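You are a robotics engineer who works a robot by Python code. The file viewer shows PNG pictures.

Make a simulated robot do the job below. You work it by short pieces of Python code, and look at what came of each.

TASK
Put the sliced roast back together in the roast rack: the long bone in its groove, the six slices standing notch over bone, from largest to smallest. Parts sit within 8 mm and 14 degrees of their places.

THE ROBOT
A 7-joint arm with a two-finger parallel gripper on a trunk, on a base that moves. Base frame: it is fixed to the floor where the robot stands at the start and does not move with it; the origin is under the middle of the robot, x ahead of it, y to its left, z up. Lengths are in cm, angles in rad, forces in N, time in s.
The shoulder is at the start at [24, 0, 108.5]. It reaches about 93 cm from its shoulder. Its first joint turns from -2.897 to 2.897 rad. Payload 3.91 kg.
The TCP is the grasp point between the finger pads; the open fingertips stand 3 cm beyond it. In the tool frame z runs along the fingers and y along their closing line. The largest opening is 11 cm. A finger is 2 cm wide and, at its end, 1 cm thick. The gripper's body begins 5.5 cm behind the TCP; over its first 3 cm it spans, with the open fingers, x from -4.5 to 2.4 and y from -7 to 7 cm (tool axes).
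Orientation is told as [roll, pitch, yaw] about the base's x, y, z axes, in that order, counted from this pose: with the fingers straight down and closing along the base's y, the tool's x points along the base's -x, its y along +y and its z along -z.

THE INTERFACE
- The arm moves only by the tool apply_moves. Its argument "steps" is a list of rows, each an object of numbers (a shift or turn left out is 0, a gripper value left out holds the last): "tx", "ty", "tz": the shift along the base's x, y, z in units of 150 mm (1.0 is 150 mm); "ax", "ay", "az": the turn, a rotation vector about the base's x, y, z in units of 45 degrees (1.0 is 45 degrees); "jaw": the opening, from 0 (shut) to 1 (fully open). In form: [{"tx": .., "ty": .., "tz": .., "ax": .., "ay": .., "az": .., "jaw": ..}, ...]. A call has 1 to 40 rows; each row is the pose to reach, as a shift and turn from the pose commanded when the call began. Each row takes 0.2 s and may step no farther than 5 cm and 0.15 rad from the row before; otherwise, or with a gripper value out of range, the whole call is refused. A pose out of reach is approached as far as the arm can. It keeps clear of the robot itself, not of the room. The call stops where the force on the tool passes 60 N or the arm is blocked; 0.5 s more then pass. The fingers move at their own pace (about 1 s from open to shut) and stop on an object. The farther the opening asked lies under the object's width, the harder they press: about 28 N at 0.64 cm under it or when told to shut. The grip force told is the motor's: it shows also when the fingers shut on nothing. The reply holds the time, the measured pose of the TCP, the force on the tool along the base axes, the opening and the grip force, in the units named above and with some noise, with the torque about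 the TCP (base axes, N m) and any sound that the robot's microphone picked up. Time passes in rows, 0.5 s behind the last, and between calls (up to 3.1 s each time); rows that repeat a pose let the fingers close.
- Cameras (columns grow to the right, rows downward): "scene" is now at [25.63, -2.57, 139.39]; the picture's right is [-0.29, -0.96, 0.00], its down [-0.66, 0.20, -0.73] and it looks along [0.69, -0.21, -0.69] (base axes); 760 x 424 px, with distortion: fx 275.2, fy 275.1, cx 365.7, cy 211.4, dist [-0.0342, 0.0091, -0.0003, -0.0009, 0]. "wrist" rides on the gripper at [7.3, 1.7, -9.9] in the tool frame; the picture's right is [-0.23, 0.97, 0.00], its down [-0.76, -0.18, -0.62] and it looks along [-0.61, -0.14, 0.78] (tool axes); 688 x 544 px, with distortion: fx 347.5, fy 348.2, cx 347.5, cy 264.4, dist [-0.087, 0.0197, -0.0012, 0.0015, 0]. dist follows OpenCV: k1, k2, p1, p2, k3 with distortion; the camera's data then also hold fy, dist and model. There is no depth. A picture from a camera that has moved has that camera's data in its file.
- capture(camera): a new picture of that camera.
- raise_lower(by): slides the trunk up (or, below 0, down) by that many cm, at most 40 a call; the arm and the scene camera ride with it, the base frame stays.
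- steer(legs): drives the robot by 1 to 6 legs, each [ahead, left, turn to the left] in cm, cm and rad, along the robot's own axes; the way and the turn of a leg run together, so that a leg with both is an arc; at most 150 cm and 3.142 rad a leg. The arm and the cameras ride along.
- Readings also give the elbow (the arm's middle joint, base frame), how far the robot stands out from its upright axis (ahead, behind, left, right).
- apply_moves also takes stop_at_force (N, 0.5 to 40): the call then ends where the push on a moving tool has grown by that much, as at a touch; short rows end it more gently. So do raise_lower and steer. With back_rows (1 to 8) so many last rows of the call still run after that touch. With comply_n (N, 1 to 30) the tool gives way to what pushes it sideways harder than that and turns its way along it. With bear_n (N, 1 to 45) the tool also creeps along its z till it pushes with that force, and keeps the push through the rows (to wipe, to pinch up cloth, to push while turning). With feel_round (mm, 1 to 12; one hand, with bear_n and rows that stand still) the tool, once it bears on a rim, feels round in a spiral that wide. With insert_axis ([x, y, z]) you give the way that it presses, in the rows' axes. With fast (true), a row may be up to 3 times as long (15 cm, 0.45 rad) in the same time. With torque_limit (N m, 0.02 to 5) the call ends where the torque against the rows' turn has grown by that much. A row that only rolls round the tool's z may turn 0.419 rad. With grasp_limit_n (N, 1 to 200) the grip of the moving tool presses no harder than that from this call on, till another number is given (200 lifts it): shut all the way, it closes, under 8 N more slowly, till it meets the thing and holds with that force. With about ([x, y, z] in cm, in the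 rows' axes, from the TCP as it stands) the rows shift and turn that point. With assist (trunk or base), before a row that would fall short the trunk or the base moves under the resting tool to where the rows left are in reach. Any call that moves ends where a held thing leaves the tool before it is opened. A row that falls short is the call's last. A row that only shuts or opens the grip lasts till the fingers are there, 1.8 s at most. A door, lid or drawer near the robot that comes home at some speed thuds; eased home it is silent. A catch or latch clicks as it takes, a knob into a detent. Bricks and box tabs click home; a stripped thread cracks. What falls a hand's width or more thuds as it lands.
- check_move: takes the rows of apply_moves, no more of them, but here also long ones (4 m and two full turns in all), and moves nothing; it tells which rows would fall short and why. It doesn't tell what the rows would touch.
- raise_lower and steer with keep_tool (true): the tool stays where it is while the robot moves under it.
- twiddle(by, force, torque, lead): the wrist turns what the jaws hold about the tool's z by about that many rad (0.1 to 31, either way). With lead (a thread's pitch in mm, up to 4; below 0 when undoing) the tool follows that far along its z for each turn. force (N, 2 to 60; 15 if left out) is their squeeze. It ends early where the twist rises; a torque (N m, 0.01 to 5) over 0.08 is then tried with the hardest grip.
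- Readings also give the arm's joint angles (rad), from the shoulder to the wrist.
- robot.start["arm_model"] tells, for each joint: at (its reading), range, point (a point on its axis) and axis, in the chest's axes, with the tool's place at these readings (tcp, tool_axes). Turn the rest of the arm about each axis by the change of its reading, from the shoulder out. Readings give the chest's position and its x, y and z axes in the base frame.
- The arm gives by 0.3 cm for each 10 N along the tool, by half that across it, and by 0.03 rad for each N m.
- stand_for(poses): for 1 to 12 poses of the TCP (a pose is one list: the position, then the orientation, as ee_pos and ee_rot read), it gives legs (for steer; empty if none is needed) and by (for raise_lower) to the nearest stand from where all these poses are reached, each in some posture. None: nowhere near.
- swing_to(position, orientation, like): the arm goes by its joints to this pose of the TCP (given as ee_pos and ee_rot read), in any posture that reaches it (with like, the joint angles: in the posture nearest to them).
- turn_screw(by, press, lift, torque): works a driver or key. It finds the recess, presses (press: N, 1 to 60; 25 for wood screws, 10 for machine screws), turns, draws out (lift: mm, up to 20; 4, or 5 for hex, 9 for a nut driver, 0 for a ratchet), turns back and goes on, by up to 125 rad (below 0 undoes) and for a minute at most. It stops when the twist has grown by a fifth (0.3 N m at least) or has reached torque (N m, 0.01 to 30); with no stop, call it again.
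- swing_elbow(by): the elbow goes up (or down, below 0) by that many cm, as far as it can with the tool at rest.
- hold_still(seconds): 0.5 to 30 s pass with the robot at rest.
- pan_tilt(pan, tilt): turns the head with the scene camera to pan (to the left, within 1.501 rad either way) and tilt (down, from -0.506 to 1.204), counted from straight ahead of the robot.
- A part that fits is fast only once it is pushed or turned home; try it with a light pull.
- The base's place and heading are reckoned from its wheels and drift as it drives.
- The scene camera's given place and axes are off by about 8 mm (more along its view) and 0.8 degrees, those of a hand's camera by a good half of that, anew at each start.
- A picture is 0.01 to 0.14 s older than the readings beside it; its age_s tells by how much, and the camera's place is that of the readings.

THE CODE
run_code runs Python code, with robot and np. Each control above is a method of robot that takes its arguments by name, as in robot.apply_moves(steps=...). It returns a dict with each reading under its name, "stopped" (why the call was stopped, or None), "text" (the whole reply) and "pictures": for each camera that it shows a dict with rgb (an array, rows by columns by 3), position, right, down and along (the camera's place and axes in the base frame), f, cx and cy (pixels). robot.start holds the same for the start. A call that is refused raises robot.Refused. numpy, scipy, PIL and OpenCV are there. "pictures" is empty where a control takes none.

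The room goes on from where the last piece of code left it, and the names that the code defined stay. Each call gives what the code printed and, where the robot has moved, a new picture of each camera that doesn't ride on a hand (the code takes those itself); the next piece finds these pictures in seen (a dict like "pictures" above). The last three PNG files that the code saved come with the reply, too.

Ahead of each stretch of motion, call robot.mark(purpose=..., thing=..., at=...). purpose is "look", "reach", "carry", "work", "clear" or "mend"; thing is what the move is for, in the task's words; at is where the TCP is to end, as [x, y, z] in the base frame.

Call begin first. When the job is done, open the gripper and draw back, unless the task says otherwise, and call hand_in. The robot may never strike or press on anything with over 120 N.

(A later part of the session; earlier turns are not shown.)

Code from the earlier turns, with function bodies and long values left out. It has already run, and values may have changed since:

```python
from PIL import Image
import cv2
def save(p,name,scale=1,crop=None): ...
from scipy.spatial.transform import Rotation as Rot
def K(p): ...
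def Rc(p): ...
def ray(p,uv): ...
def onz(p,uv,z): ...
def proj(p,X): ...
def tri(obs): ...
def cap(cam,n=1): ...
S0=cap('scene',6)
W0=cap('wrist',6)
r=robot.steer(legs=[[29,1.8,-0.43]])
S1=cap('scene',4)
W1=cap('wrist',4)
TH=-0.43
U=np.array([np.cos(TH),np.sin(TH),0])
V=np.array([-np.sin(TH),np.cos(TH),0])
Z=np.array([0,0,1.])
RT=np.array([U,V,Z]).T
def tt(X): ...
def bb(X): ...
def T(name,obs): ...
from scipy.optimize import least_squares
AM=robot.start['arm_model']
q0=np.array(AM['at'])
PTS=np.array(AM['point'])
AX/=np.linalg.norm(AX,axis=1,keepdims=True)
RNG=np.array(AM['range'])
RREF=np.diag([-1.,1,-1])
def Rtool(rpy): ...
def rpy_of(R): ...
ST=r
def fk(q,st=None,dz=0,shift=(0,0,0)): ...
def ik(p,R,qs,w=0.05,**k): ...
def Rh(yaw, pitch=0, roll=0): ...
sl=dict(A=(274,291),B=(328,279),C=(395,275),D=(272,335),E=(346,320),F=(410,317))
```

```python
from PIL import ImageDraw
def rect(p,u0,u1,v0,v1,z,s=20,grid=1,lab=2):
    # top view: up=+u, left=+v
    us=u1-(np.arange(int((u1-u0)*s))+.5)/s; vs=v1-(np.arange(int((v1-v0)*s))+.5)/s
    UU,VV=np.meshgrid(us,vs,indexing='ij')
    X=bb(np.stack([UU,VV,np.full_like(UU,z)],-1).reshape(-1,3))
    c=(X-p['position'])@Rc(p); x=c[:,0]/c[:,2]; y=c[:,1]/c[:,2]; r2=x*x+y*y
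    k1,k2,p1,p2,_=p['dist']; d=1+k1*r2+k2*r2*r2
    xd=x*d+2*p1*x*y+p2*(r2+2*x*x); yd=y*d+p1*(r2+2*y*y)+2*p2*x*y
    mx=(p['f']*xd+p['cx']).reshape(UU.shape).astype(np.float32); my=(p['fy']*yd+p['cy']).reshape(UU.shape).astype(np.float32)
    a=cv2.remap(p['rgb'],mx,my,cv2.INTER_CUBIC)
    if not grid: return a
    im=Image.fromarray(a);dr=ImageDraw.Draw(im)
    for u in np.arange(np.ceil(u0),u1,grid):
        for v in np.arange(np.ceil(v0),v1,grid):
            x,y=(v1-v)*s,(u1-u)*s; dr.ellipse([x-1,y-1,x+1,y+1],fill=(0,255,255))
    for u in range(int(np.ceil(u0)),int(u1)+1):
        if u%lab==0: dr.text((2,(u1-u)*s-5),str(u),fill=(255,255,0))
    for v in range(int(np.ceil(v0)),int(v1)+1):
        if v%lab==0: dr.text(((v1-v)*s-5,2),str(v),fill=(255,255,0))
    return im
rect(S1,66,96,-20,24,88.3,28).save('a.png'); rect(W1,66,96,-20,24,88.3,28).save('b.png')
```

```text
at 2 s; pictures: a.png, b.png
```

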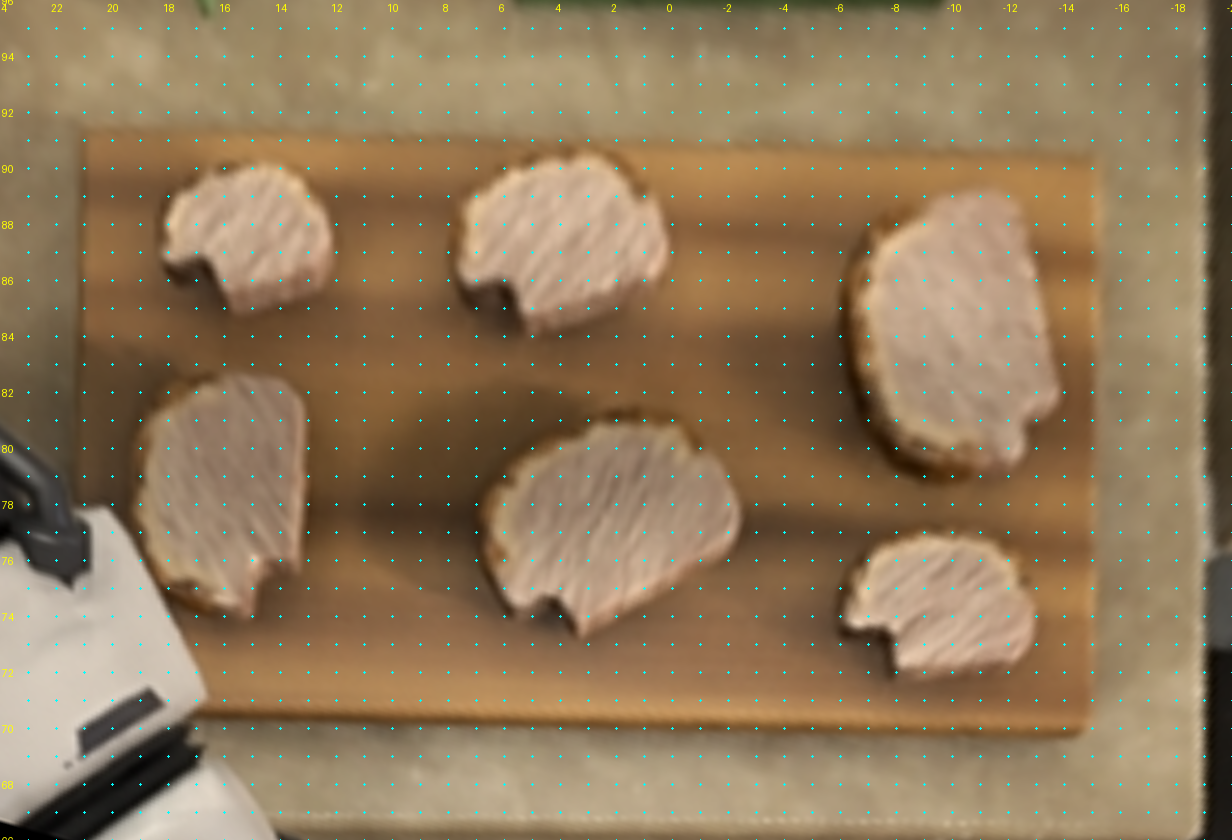

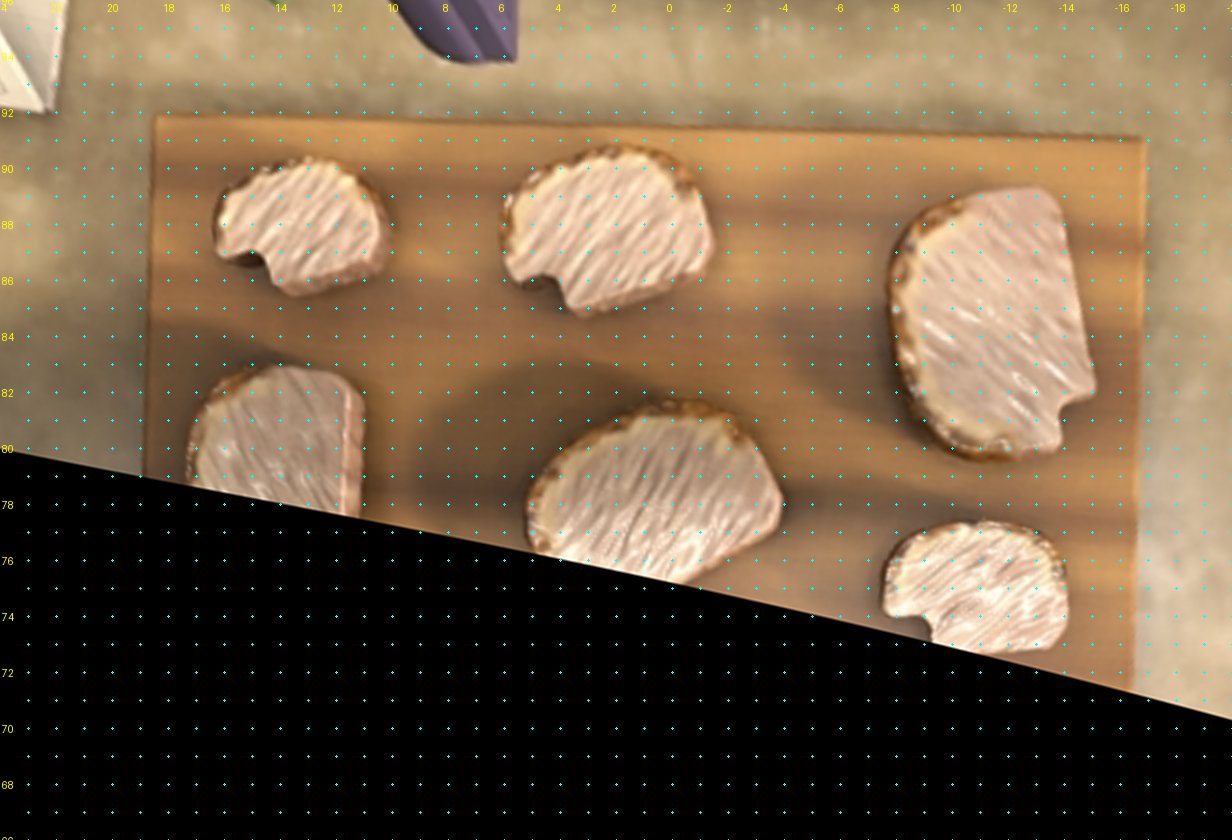

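```python
d2r=np.pi/180
SL0=dict(C=(84.3,-11,100),E=(77.6,1.5,28),D=(78.5,15,86),B=(87.6,3,22),F=(74.6,-10.3,6),A=(87.8,14.3,17))
poses={}
Rb=Rh(82*d2r,-35*d2r); poses['bone']=(bb([123.7,26,85.3])-3*Rb[:,2],Rb)
Rb=Rh(85*d2r,-35*d2r); poses['bone place']=(bb([75.3,41,86])-3*Rb[:,2],Rb)
for k,(u,v,a) in SL0.items():
    R=Rh(a*d2r,45*d2r); poses[k]=(bb([u,v,87.6])-2*R[:,2],R)
for v in (47,35):
    R=Rh(85*d2r,-45*d2r); poses['place%d'%v]=(bb([79,v,89])-2*R[:,2],R)
rng=np.random.default_rng(0)
for dz in (0,8):
  print('dz',dz)
  for k,(p,R) in poses.items():
    out=[]
    for q3 in (-.9,0,.9):
        q,e=ik(p,R,np.array([-.6*q3,1.9,q3,1.6,0,1.2,0.5]),dz=dz)
        out.append('%s e%.1f el%s'%(q,e,tt(fk(q,dz=dz)[2][3]).round()))
    print(k,*out,sep='\n    ')
```

```text
dz 0
bone
    [ 0.24  1.66 -2.01  0.67 -0.58  1.12  1.89] e0.0 el[ 88.   3. 110.]
    [-0.37  1.66  2.01  0.67  1.77  1.47  1.37] e0.0 el[ 86.  18. 110.]
    [-0.31  1.75  2.33  0.67  1.47  1.36  1.37] e0.0 el[ 87.  16. 112.]
bone place
    [ 0.43  2.15 -2.    2.36 -1.06  0.22  2.99] e4.8 el[ 81.  -2. 127.]
    [ 0.41  2.07 -1.89  2.49 -2.06  0.51 -2.21] e0.0 el[ 83.  -2. 125.]
    [-1.81  2.15  1.94  2.49  2.03  1.24  0.85] e0.0 el[ 48.  39. 127.]
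C
    [ 1.21  2.03 -1.94  2.47 -1.95  1.68  2.66] e0.0 el[ 66. -22. 123.]
    [-1.14  1.43  1.69  2.47  1.7   0.83  0.08] e0.0 el[ 70.  39. 103.]
    [-1.13  1.54  1.73  2.47  1.67  0.71  0.06] e0.0 el[ 70.  39. 107.]
E
    [ 1.04  1.66 -1.76  2.16 -1.13  2.   -2.46] e0.0 el[ 73. -21. 111.]
    [-1.12  1.36  1.6   2.16  0.97  1.67  1.54] e0.0 el[ 70.  38. 101.]
    [-1.1   1.55  1.7   2.16  0.87  1.52  1.65] e0.0 el[ 71.  39. 107.]
D
    [-1.75  0.71  1.26  2.28  1.31  2.    0.99] e0.0 el[51. 32. 82.]
    [-1.83  1.51  1.69  2.28  0.94  1.26  1.33] e0.0 el[ 46.  44. 106.]
    [-1.81  1.65  1.76  2.28  0.84  1.15  1.42] e0.0 el[ 47.  44. 111.]
B
    [ 0.84  1.7  -1.8   1.78 -1.09  2.   -2.58] e0.0 el[ 78. -16. 112.]
    [-0.9   1.24  1.42  1.78  1.07  1.97  1.68] e0.0 el[76. 33. 97.]
    [-0.91  1.51  1.65  1.78  0.89  1.74  1.84] e0.0 el[ 77.  34. 106.]
F
    [ 1.42  1.7  -1.78  2.09 -1.15  2.   -2.56] e0.0 el[ 60. -27. 112.]
    [-0.65  1.33  1.57  2.09  0.99  1.68  1.52] e0.0 el[ 82.  26. 100.]
    [-0.64  1.52  1.68  2.09  0.88  1.53  1.63] e0.0 el[ 83.  27. 106.]
A
    [ 0.64  1.57 -1.7   1.71 -1.01  2.   -2.28] e0.0 el[ 83. -11. 108.]
    [-1.07  1.45  1.59  1.71  1.01  2.    2.06] e0.0 el[ 72.  38. 104.]
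    [-1.06  1.53  1.66  1.71  0.96  1.93  2.1 ] e0.0 el[ 72.  38. 107.]
place47
    [ 0.3   2.09 -1.95  2.33  0.81 -0.35  1.18] e0.0 el[ 83.   2. 125.]
    [ 0.32  2.03 -1.91  2.33 -2.25  0.39 -2.07] e0.0 el[ 84.   1. 123.]
    [-1.73  2.15  2.    2.33  2.14  1.29  0.88] e0.0 el[ 50.  39. 127.]
place35
    [ 0.7   2.15 -1.94  2.53  0.77 -0.19  1.02] e0.0 el[ 77.  -9. 127.]
    [ 0.7   2.15 -1.94  2.53 -2.37  0.19 -2.12] e0.0 el[ 77.  -9. 127.]
    [-1.52  2.15  1.94  2.53  2.01  1.52  0.59] e0.0 el[ 57.  39. 127.]
dz 8
bone
    [ 0.19  1.51 -1.99  0.55 -0.62  1.09  1.81] e0.0 el[ 88.   4. 113.]
    [-0.32  1.53  2.04  0.55  1.81  1.37  1.36] e0.0 el[ 87.  16. 113.]
    [-0.26  1.6   2.38  0.55  1.48  1.28  1.36] e0.0 el[ 87.  15. 115.]
bone place
    [ 0.3   1.9  -2.12  2.43  0.69 -0.55  1.12] e0.0 el[ 86.   1. 126.]
    [ 0.29  1.92 -2.13  2.43 -2.47  0.54 -1.98] e0.0 el[ 86.   1. 127.]
    [-1.6   2.08  2.26  2.43  2.25  1.19  0.64] e0.0 el[ 54.  41. 132.]
C
    [ 1.15  1.8  -2.13  2.4  -2.18  1.74  2.72] e0.0 el[ 69. -23. 123.]
    [-1.17  1.29  1.91  2.4   1.89  0.78  0.16] e0.0 el[ 68.  38. 105.]
    [-1.16  1.31  1.92  2.4   1.89  0.76  0.15] e0.0 el[ 69.  38. 106.]
E
    [ 0.97  1.65 -1.98  2.1  -1.26  1.82 -2.52] e0.0 el[ 75. -20. 118.]
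    [-1.09  1.45  1.86  2.1   1.04  1.46  1.72] e0.0 el[ 71.  38. 111.]
    [-1.05  1.55  1.92  2.1   0.97  1.37  1.78] e0.0 el[ 72.  38. 114.]
D
    [ 1.2  -0.6  -1.62  2.22  1.53  2.    1.2 ] e0.0 el[48. 28. 87.]
    [-1.76  1.58  1.96  2.22  0.97  1.05  1.51] e0.0 el[ 48.  44. 116.]
    [-1.73  1.65  2.    2.22  0.9   0.99  1.56] e0.0 el[ 49.  44. 118.]
B
    [ 0.81  1.57 -1.91  1.72 -1.23  1.92 -2.6 ] e0.0 el[ 79. -16. 115.]
    [-0.91  1.32  1.69  1.73  1.1   1.76  1.87] e0.0 el[ 76.  33. 107.]
    [-0.88  1.49  1.83  1.72  0.96  1.61  1.96] e0.0 el[ 77.  33. 113.]
F
    [ 1.34  1.7  -2.01  2.03 -1.25  1.79 -2.62] e0.0 el[ 63. -26. 120.]
    [-0.64  1.38  1.81  2.03  1.06  1.51  1.68] e0.0 el[ 82.  26. 109.]
    [-0.61  1.49  1.87  2.03  0.98  1.41  1.74] e0.0 el[ 83.  26. 113.]
A
    [ 0.62  1.46 -1.79  1.65 -1.16  1.93 -2.33] e0.0 el[ 83. -10. 112.]
    [-1.06  1.36  1.71  1.65  1.15  1.92  2.14] e0.0 el[ 72.  37. 108.]
    [-1.02  1.53  1.86  1.65  1.02  1.77  2.23] e0.0 el[ 73.  37. 114.]
place47
    [ 0.29  1.78 -2.04  2.28  0.63 -0.49  1.09] e0.0 el[ 87.   1. 122.]
    [ 0.26  1.83 -2.07  2.28 -2.58  0.45 -1.94] e0.0 el[ 87.   2. 124.]
    [-1.51  2.11  2.32  2.28  2.3   1.21  0.65] e0.0 el[ 56.  40. 133.]
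place35
    [ 0.64  1.87 -2.13  2.47  0.52 -0.33  1.01] e0.0 el[ 82. -10. 125.]
    [ 0.63  1.88 -2.13  2.47 -2.65  0.33 -2.09] e0.0 el[ 82. -10. 126.]
    [-1.26  2.11  2.32  2.47  2.17  1.42  0.35] e0.0 el[ 64.  38. 133.]
at 2 s; pictures: none, as the robot has not moved
```

```python
from scipy.spatial.transform import Slerp
from scipy.interpolate import PchipInterpolator
CMD=[np.array(ST['ee_pos']),Rtool(ST['ee_rot'])]; JAW=[1.0]
def rows_for(wps,vmax=4.0,wmax=0.13,ease=True):
    # wps: list of (p,R,jaw); one flowing path
    P=[CMD[0]]+[np.array(w[0],float) for w in wps]; Rs=[CMD[1]]+[w[1] for w in wps]; J=[JAW[0]]
    for w in wps: J.append(J[-1] if len(w)<3 or w[2] is None else w[2])
    vm=np.broadcast_to(vmax,(len(wps),))
    L=[max(np.linalg.norm(P[i+1]-P[i])/vm[i],Rot.from_matrix(Rs[i+1]@Rs[i].T).magnitude()/wmax,0.3) for i in range(len(wps))]
    s=np.r_[0,np.cumsum(L)]
    fp=PchipInterpolator(s,tt(np.array(P))) if len(P)>2 else (lambda x: tt(P[0]+(P[1]-P[0])*x/s[-1]))
    sl=Slerp(s,Rot.from_matrix(np.array(Rs)))
    n=int(np.ceil(s[-1]))+(1 if ease else 0)
    while True:
        w=np.ones(n)
        if ease and n>=3: w[0]=.6;w[-1]=.45
        ss=np.minimum(np.cumsum(w)/w.sum()*s[-1],s[-1])
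        ps=np.array([bb(fp(x)) for x in ss]); rs=sl(ss)
        dp=np.linalg.norm(np.diff(np.vstack([P[0],ps]),axis=0),axis=1)
        ra=Rot.concatenate([Rot.from_matrix(Rs[0]),rs]); dr=(ra[1:]*ra[:-1].inv()).magnitude()
        if dp.max()<4.9 and dr.max()<0.146: break
        n+=1
    rows=[]
    for i,x in enumerate(ss):
        d=(ps[i]-P[0])/15; a=(rs[i]*Rot.from_matrix(Rs[0]).inv()).as_rotvec()/(np.pi/4)
        rows.append(dict(tx=d[0],ty=d[1],tz=d[2],ax=a[0],ay=a[1],az=a[2],jaw=float(np.clip(np.interp(x,s,J),0,1))))
    return [{k:float(v) for k,v in r_.items()} for r_ in rows],(P[-1],Rs[-1],J[-1])
def brief(r):
    p=np.array(r['ee_pos']);R=Rtool(r['ee_rot'])
    print('t',r['clock'],'stop',r['stopped'],'tcp',tt(p),'err',tt(p-CMD[0]),np.round(tt(Rot.from_matrix(R@CMD[1].T).as_rotvec())/d2r,2),'F',tt(r['wrist_force']),'open',r['opening'],r['gripper_force'],'\n  q',np.array(r['joint angles']),'elbow',tt(r['elbow']),'chest z',r['chest position'][2])
    for l in r['text'].split('\n'):
        if l.split(':')[0] not in KNOWN: print('  >',l)
KNOWN=set(l.split(':')[0] for l in ST['text'].split('\n'))
def go(wps,vmax=4.0,wmax=0.13,ease=True,hold=0,**k):
    global ST
    rows,end=rows_for(wps,vmax,wmax,ease); rows+= [rows[-1]]*hold
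    ST=robot.apply_moves(steps=rows,**k)
    CMD[0],CMD[1],JAW[0]=end
    brief(ST)
    if ST['stopped']:
        CMD[0]=np.array(ST['ee_pos']);CMD[1]=Rtool(ST['ee_rot'])
    return ST
def chk(wps,**k):
    rows,_=rows_for(wps,**k); c=robot.check_move(steps=rows); print(len(rows),'rows:',c['text'])
VIEWS=[]
def shot(name,n=4):
    p=cap('wrist',n); p['name']=name; p['tcp']=np.array(ST['ee_pos']); p['Rt']=Rtool(ST['ee_rot']); p['open']=ST['opening']; VIEWS.append(p); return p
W1['name']='W1';W1['tcp']=np.array(ST['ee_pos']);W1['Rt']=Rtool(ST['ee_rot']);W1['open']=11.01;VIEWS.append(W1)
w1=(bb([88,10,112]),Rh(70*d2r,-5*d2r),1.0)
w2=(bb([119,13,100]),Rh(82*d2r,-30*d2r),0.5)
chk([w1]); chk([w1,w2])
```

```text
11 rows: every row is in reach
21 rows: every row is in reach
at 2 s; pictures: scene
```

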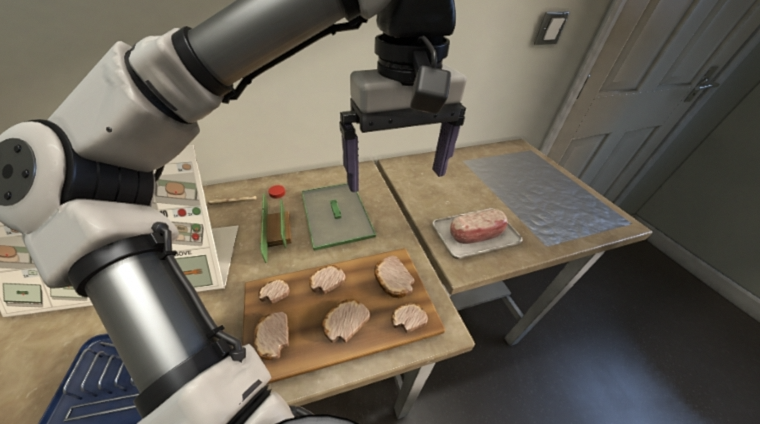

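```python
robot.mark(purpose='reach',thing='long bone',at=bb([123.4,24.3,87.8]).tolist())
go([(bb([91,0,114]),Rh(65*d2r,-5*d2r),1.0)])
W2=shot('W2'); save(W2,'w.png',2)
```

```text
t 4.8 stop None tcp [ 90.88  -0.08 114.11] err [-0.12 -0.08  0.11] [-0.15  0.26 -0.01] F [ 0.48  0.88 -1.3 ] open 11.01 0.0 
  q [-0.87  2.05  1.17  1.91  1.04  1.81  0.83] elbow [ 74.43  29.61 125.87] chest z 108.51
  > joints allow a turn about the tool's z of: [2.269, -3.84]
at 5 s; pictures: scene, w.png
```

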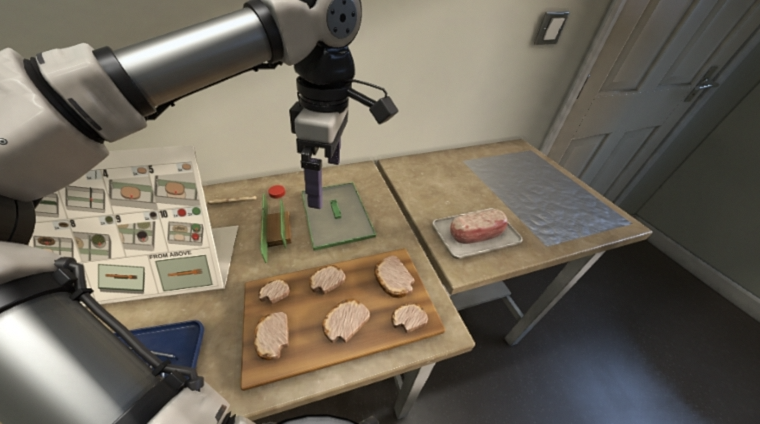

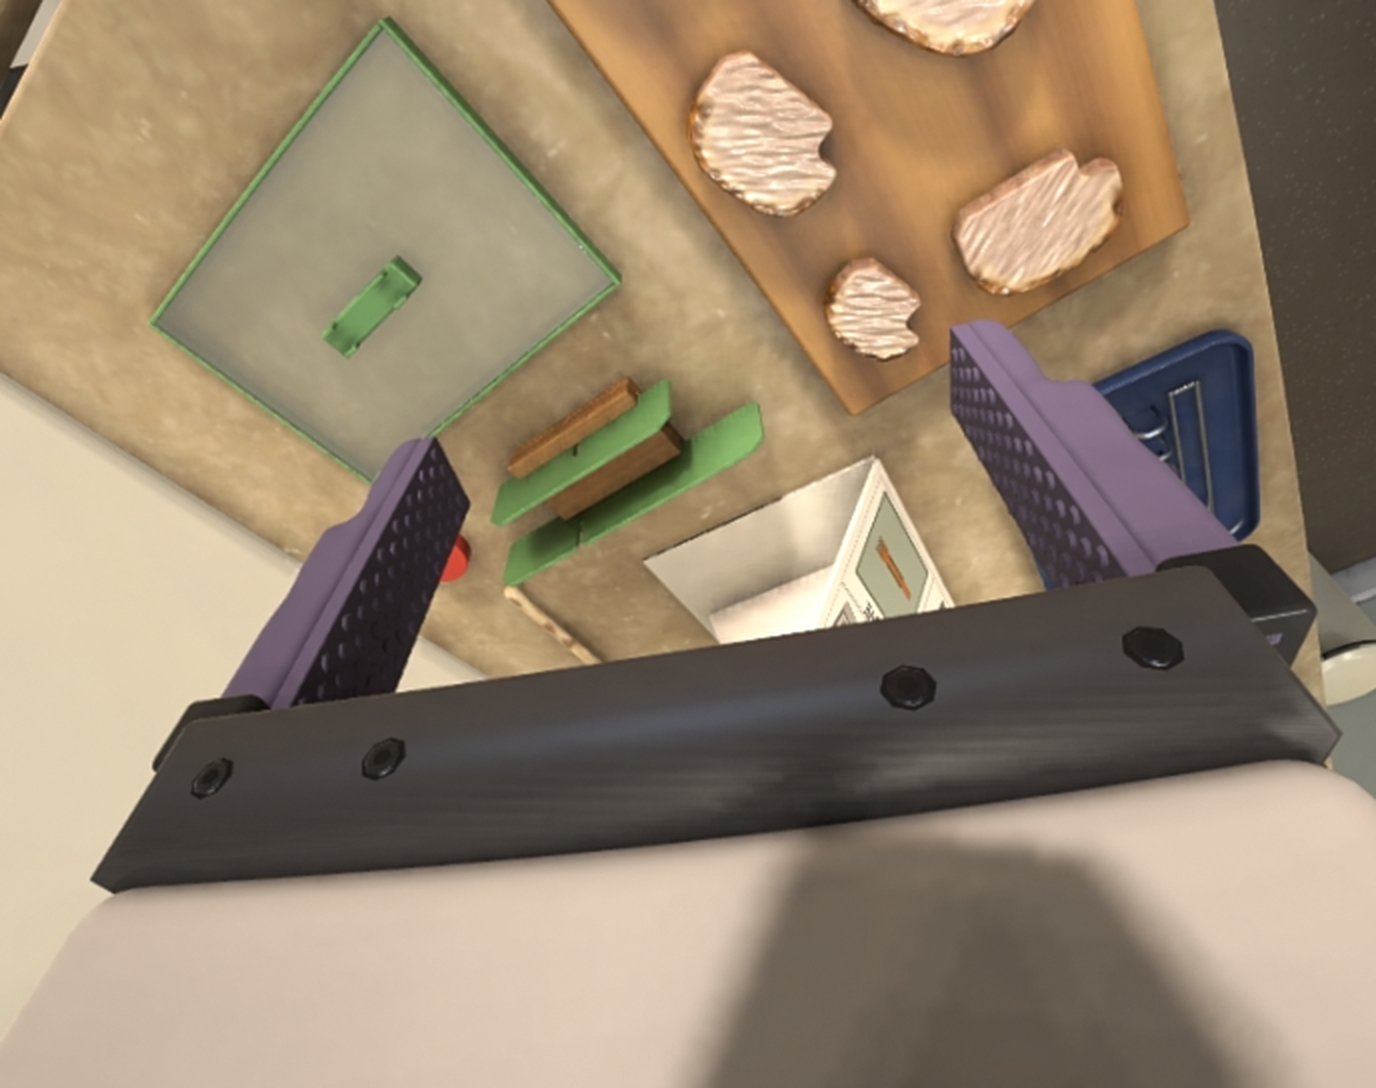

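```python
S2=cap('scene',4)
def toolpt(p,x): return p['tcp']+np.array(x)@p['Rt'].T
for x,uv in [((1,-5.5,3),(437,437)),((-1,-5.5,3),(470,503)),((1,5.5,3),(951,326)),((-1,5.5,3),(951,412))]:
    print(x,proj(W2,toolpt(W2,x)),np.array(uv)/2-.25)
for p in VIEWS: print(p['Rt'].T@(p['position']-p['tcp']), (p['Rt'].T@Rc(p)).T.round(4).tolist())
h=lambda *a: np.array(a)/2-.25
T('bBL',[(W1,h(1164,255)),(W2,h(853,414))])
T('sign',[(W1,h(1228,244)),(W2,h(875,457))])
T('lidFL',[(W1,h(917,376)),(W2,h(622,279))])
T('lidFR',[(W1,h(694,420)),(W2,h(384,17))])
T('div back top',[(S2,(264,192.5)),(W2,h(506,584))])
T('bone R',[(S2,(256,198)),(W2,h(509,592))])
T('signtop',[(S0,(350,80)),(S2,(193.5,145))])
save(W2,'a.png',8,(190,200,330,340)); save(W2,'b.png',8,(440,140,580,280)); save(S2,'c.png',6,(270,20,420,220))
```

```text
(1, -5.5, 3) [217.71 217.99] [218.25 218.25]
(-1, -5.5, 3) [236.85 254.32] [234.75 251.25]
(1, 5.5, 3) [481.22 162.07] [475.25 162.75]
(-1, 5.5, 3) [481.29 206.78] [475.25 205.75]
[ 7.33  1.73 -9.74] [[-0.2264, 0.9739, -0.0013], [-0.7631, -0.1783, -0.6212], [-0.6053, -0.1397, 0.7836]]
[ 7.16  1.68 -9.71] [[-0.227, 0.9739, 0.0016], [-0.761, -0.1763, -0.6244], [-0.6077, -0.143, 0.7811]]
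bBL [92.99 20.09 85.67] [array([-0.3, -0.1]), array([0. , 0.3])]
sign [93.84 25.4  84.02] [array([0.1, 0. ]), array([-0. , -0.1])]
lidFL [99.07  4.37 84.2 ] [array([0.4, 0. ]), array([-0.3, -0.5])]
lidFR [ 99.32 -12.33  83.59] [array([-0.5,  0.2]), array([0.7, 0.6])]
div back top [121.55  16.11  87.44] [array([1. , 1.3]), array([-0.5,  3.1])]
bone R [126.86  19.95  82.21] [array([0.3, 0.4]), array([-0.2,  0.9])]
signtop [112.29  25.53 110.47] [array([0.5, 0.5]), array([-1.1, -0.5])]
at 5 s; pictures: a.png, b.png, c.png
```

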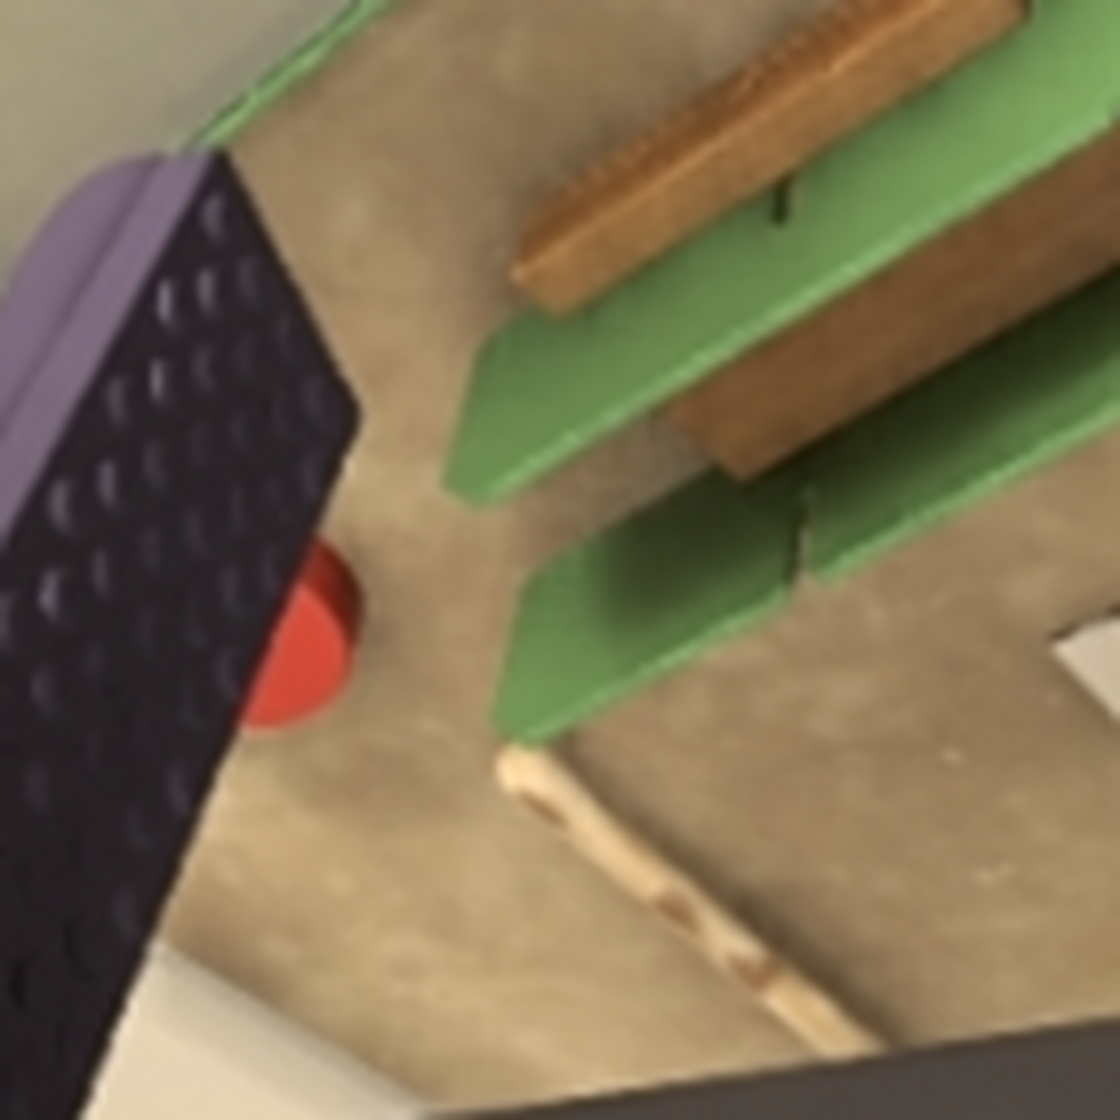

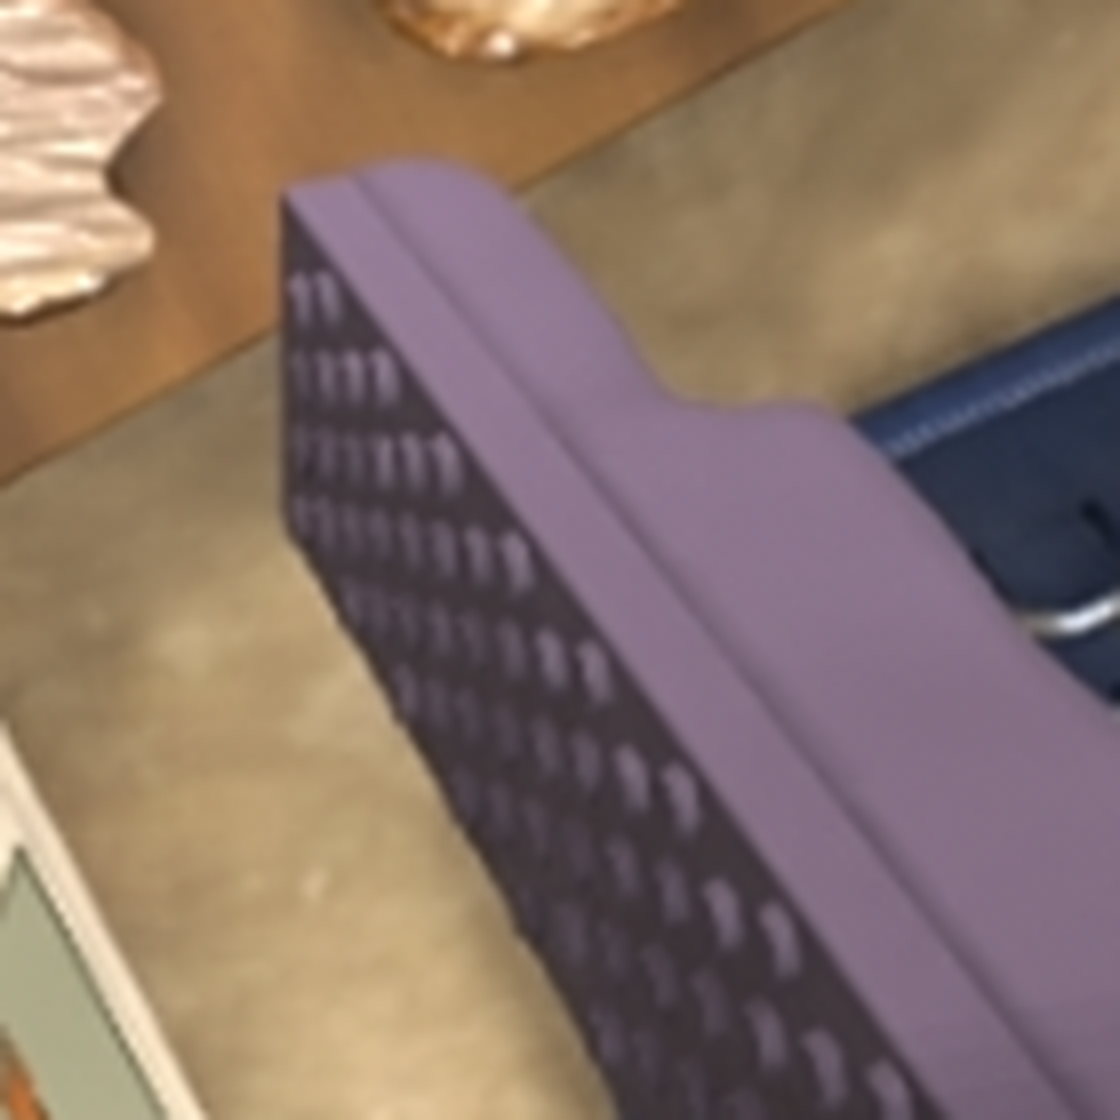

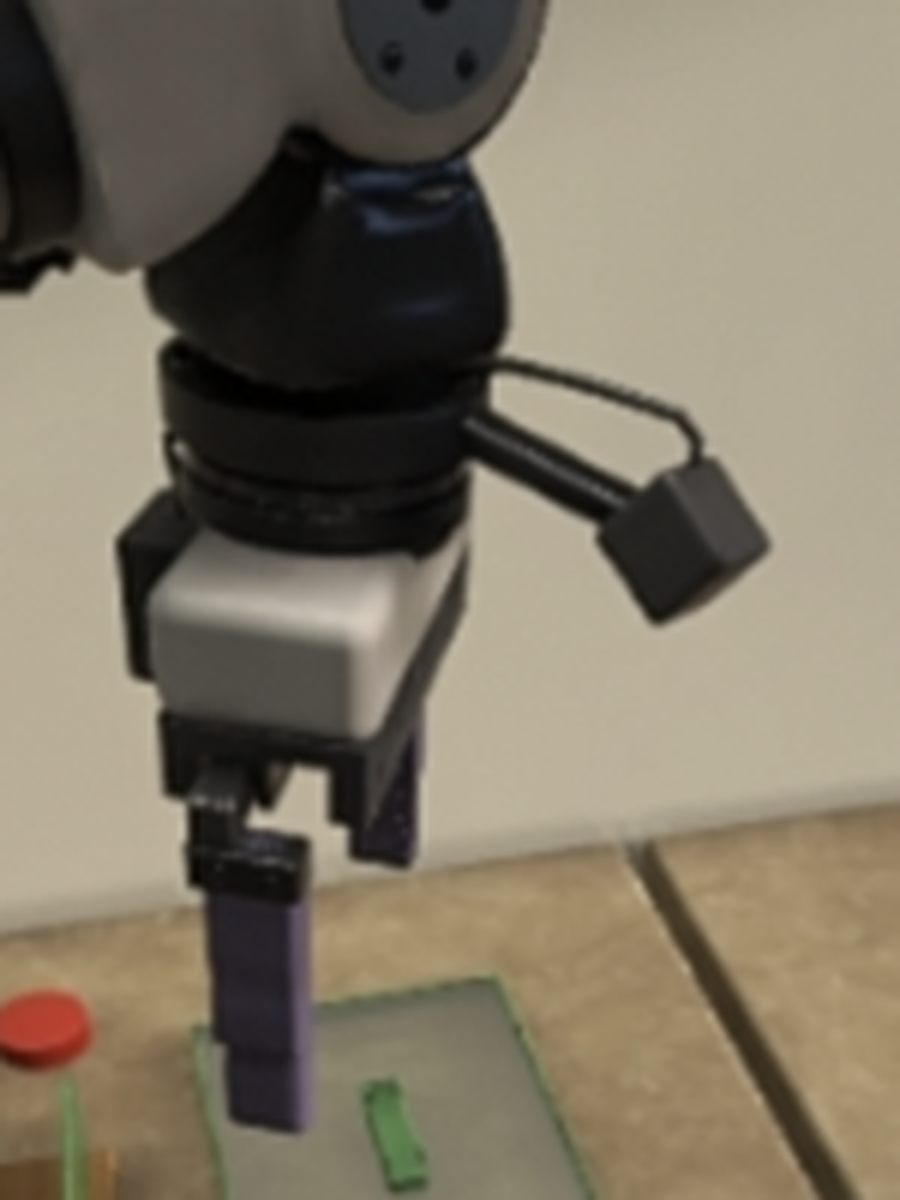

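```python
def drive(legs,**k):
    global ST
    ST=robot.steer(legs=legs,**k); CMD[0]=np.array(ST['ee_pos']);CMD[1]=Rtool(ST['ee_rot']); brief(ST); print(ST['robot x, y, heading'])
drive([[4.5,0,0]])
Rb=Rh(82*d2r,-32*d2r)
pg=bb([125.3,26.5,84.3])-3*Rb[:,2]
print(ik(pg,Rb,np.array(ST['joint angles'])))
w=[(bb([112,8,105]),Rh(78*d2r,-24*d2r),0.7),(pg-9*Rb[:,2]+2*Z,Rb,0.45)]
print(tt(w[1][0]))
chk(w)
q=np.array(ST['joint angles'])
for p,R,_ in w+[(pg,Rb,0)]:
    q,e=ik(p,R,q); P=tt(fk(q)[2]); print(q,e,P[3],P[5])
```

```text
t 6.1 stop None tcp [ 95.32  -0.06 114.09] err [0. 0. 0.] [0. 0. 0.] F [-0.49  0.11  0.1 ] open 11.01 0.0 
  q [-0.87  2.05  1.17  1.91  1.04  1.81  0.83] elbow [ 78.81  29.92 126.43] chest z 108.45
[32.9, -5.72, -0.424]
(array([-0.51,  1.67,  1.93,  0.9 ,  1.81,  1.49,  1.29]), np.float64(0.0003891708451959425))
[124.41  20.2   96.48]
12 rows: every row is in reach
[-0.65  1.99  1.62  1.53  1.48  1.8   0.95] 0.0001114406163723621 [ 84.34  25.07 123.11] [110.26  -0.16 123.73]
[-0.49  1.81  1.87  0.97  1.74  1.64  1.28] 0.0002144287553829375 [ 88.8   21.32 116.1 ] [122.9    9.44 113.86]
[-0.51  1.67  1.94  0.9   1.81  1.49  1.29] 2.3742688249286485e-05 [ 89.03  22.64 110.9 ] [123.56  14.17 104.23]
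at 6 s; pictures: scene
```

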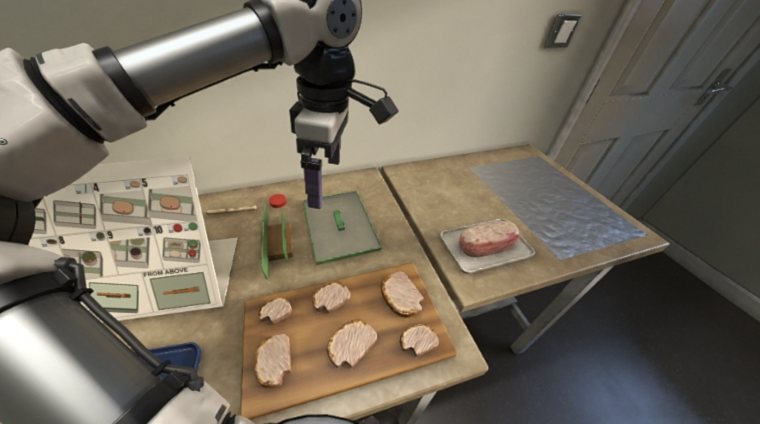

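```python
W3=shot('W3'); S3=cap('scene',4)
Rb=Rh(82*d2r,-34*d2r)
pg=bb([125.3,26.5,84.3])-3*Rb[:,2]
go([(bb([112,8,105]),Rh(78*d2r,-24*d2r),0.7),(pg-9*Rb[:,2]+1.5*Z,Rb,0.45)])
W4=shot('W4'); save(W4,'w.png',2); S4=cap('scene',4); save(S4,'s.png',4,(100,80,400,320))
for i in range(4): print(robot.capture(camera='wrist')['pictures']['wrist']['position'])
```

```text
t 9.3 stop None tcp [124.26  19.85  95.66] err [-0.11 -0.01 -0.09] [-0.09 -0.08 -0.07] F [-0.54 -0.03  0.3 ] open 5.5 0.1 
  q [-0.48  1.82  1.9   1.    1.74  1.63  1.24] elbow [ 89.09  21.3  116.3 ] chest z 108.44
  > joints allow a turn about the tool's z of: [1.745, -4.363]
[113.63 -42.49  99.69]
[113.63 -42.49  99.69]
[113.63 -42.49  99.69]
[113.63 -42.49  99.69]
at 9 s; pictures: scene, w.png, s.png
```

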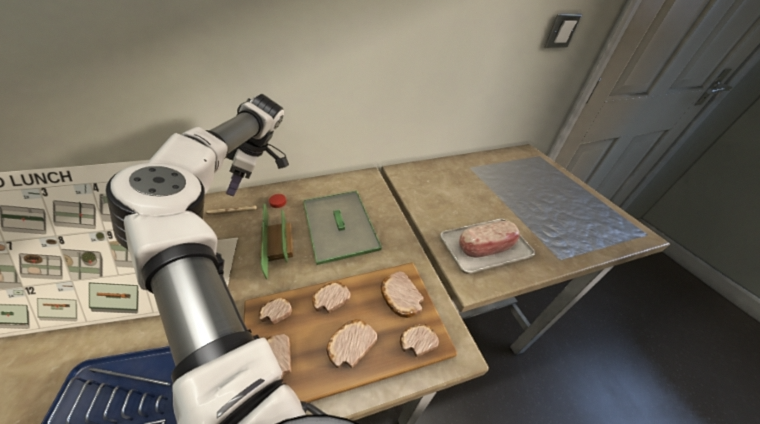

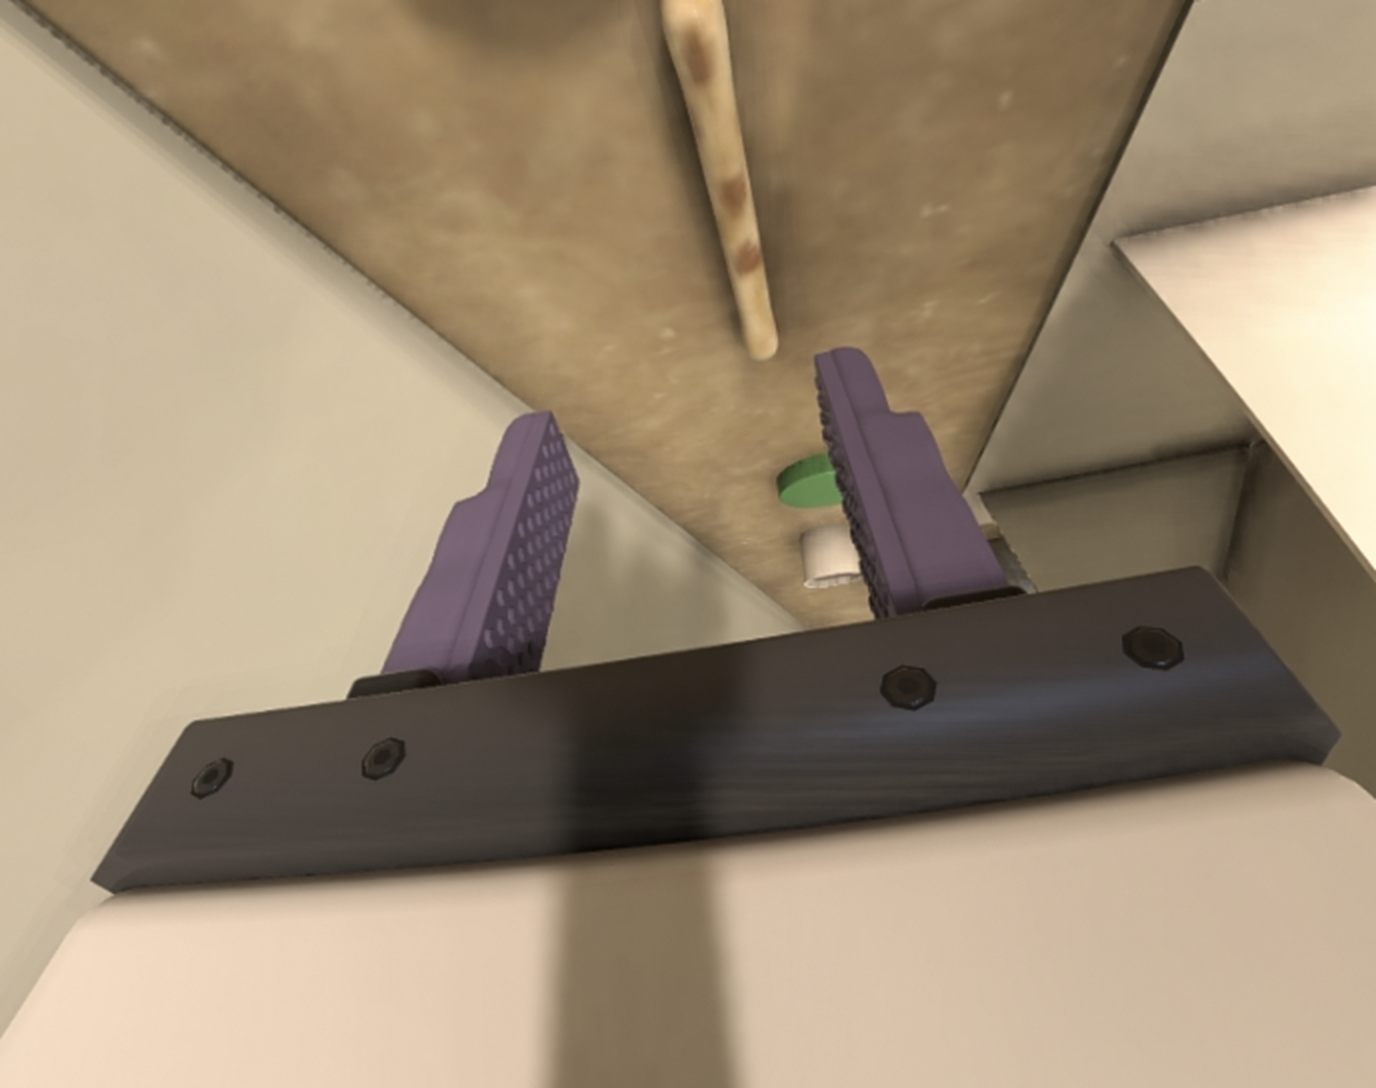

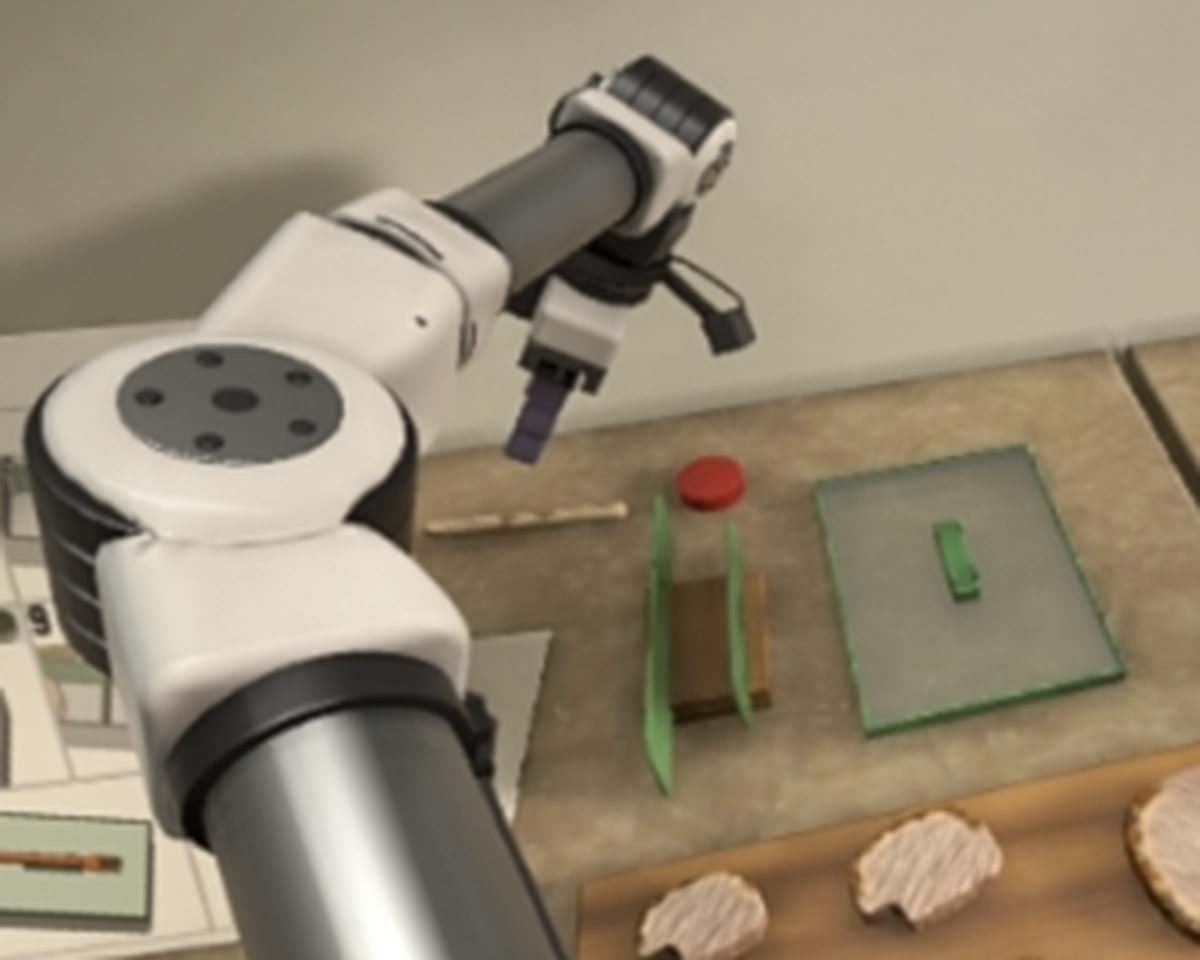

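```python
MR=Rot.from_matrix([p['Rt'].T@Rc(p) for p in VIEWS]).mean().as_matrix(); MP=np.mean([p['Rt'].T@(p['position']-p['tcp']) for p in VIEWS],0)
print(MP,MR.T.round(3))
for p,s_ in zip(VIEWS,[1,1,2,2]): p['stand']=s_
def gmask(p):
    m=np.ones(p['rgb'].shape[:2],np.uint8)*255
    cv2.fillPoly(m,[np.array([(40,430),(75,345),(100,340),(570,270),(630,265),(688,340),(688,544),(0,544),(0,500)])],0)
    o=p['open']/2
    for sg in (-1,1):
        c=np.array([(x,sg*(o+y),z) for x in(-1.3,1.3) for (y,z) in[(-.2,3.2),(1.2,3.2),(1.9,0),(2.2,-5),(-.2,-5)]])
        uv=proj(p,toolpt(p,c)); cv2.fillConvexPoly(m,cv2.convexHull(uv.astype(np.int32)),0)
    return m
def rect_hp(p,box,z,s):
    g=rect(p,*box,z,s,grid=0).astype(np.float32).mean(2)
    q=dict(p);q['rgb']=gmask(p) if p['f']>300 else np.full(p['rgb'].shape[:2],255,np.uint8)
    m=rect(q,*box,z,s,grid=0)>250
    us=box[1]-(np.arange(g.shape[0])+.5)/s; vs=box[3]-(np.arange(g.shape[1])+.5)/s
    X=bb(np.stack([*np.meshgrid(us,vs,indexing='ij'),np.full(g.shape,z)],-1)); c=(X-p['position'])@Rc(p)
    m&=(c[...,2]>1)&(np.hypot(c[...,0],c[...,1])<1.5*c[...,2])
    g=np.log(g+5); g=cv2.GaussianBlur(g,(0,0),1.0)-cv2.GaussianBlur(g,(0,0),s*0.8)
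    return g,m
def matchplane(a,b,box,z,ok,s=8,hw=14,sr=8,step=12,thr=0.7):
    ga,ma=rect_hp(a,box,z,s);gb,mb=rect_hp(b,box,z,s);out=[]
    for i in range(hw+sr,ga.shape[0]-hw-sr-1,step):
        for j in range(hw+sr,ga.shape[1]-hw-sr-1,step):
            u,v=box[1]-(i+.5)/s,box[3]-(j+.5)/s
            if not ok(u,v): continue
            if not ma[i-hw-3:i+hw+4,j-hw-3:j+hw+4].all() or not mb[i-hw-4:i+hw+5,j-hw-4:j+hw+5].all(): continue
            c=cv2.matchTemplate(gb[i-hw-sr:i+hw+sr+1,j-hw-sr:j+hw+sr+1],ga[i-hw:i+hw+1,j-hw:j+hw+1],cv2.TM_CCOEFF_NORMED)
            y,x=np.unravel_index(c.argmax(),c.shape)
            if c[y,x]<thr or min(x,y)==0 or max(x,y)==2*sr: continue
            H=np.array([[c[y+1,x]+c[y-1,x]-2*c[y,x],(c[y+1,x+1]+c[y-1,x-1]-c[y+1,x-1]-c[y-1,x+1])/4],[0,c[y,x+1]+c[y,x-1]-2*c[y,x]]]);H[1,0]=H[0,1]
            ev=np.linalg.eigvalsh(-H)
            if ev[0]<0.15*ev[1] or ev[0]<0.01: continue
            d=-np.linalg.solve(H,[(c[y+1,x]-c[y-1,x])/2,(c[y,x+1]-c[y,x-1])/2])
            out.append((proj(a,bb([u,v,z])),proj(b,bb([u-(y+d[0]-sr)/s,v-(x+d[1]-sr)/s,z]))))
    return np.array(out)
def ontable(u,v):
    if not(69.5<u<134 and -18<v<60): return False
    if 68<u<95.5 and -19<v<23: return False
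    if 96<u<125 and -15<v<7: return False
    if 94<u<130 and 7<v<21: return False
    if 91<u<116 and v>22.5: return False
    if 122<u<130 and 16<v<37: return False
    if u<90 and v>26: return False
    return True
MT=[]
import itertools
for a,b in itertools.combinations(VIEWS,2):
    m=matchplane(a,b,(66,136,-22,60),84,ontable,step=8)
    if len(m):
        d=tt(onz(b,m[:,1],84)-onz(a,m[:,0],84)); print(a['name'],b['name'],len(m),np.median(d,0),d.std(0)); MT.append((a,b,m,0))
rect(W4,116,136,14,40,84.5,45).save('a.png');rect(W3,116,136,14,40,84.5,45).save('b.png')
```

```text
[ 7.27  1.7  -9.72] [[-0.23  0.97  0.  ]
 [-0.76 -0.18 -0.62]
 [-0.61 -0.14  0.78]]
W1 W2 28 [ 0.31 -0.1   0.  ] [0.17 0.11 0.  ]
W1 W3 15 [-0.  -0.2  0. ] [0.18 0.06 0.  ]
W2 W3 229 [-0.42 -0.22  0.  ] [0.07 0.06 0.  ]
at 9 s; pictures: a.png, b.png
```

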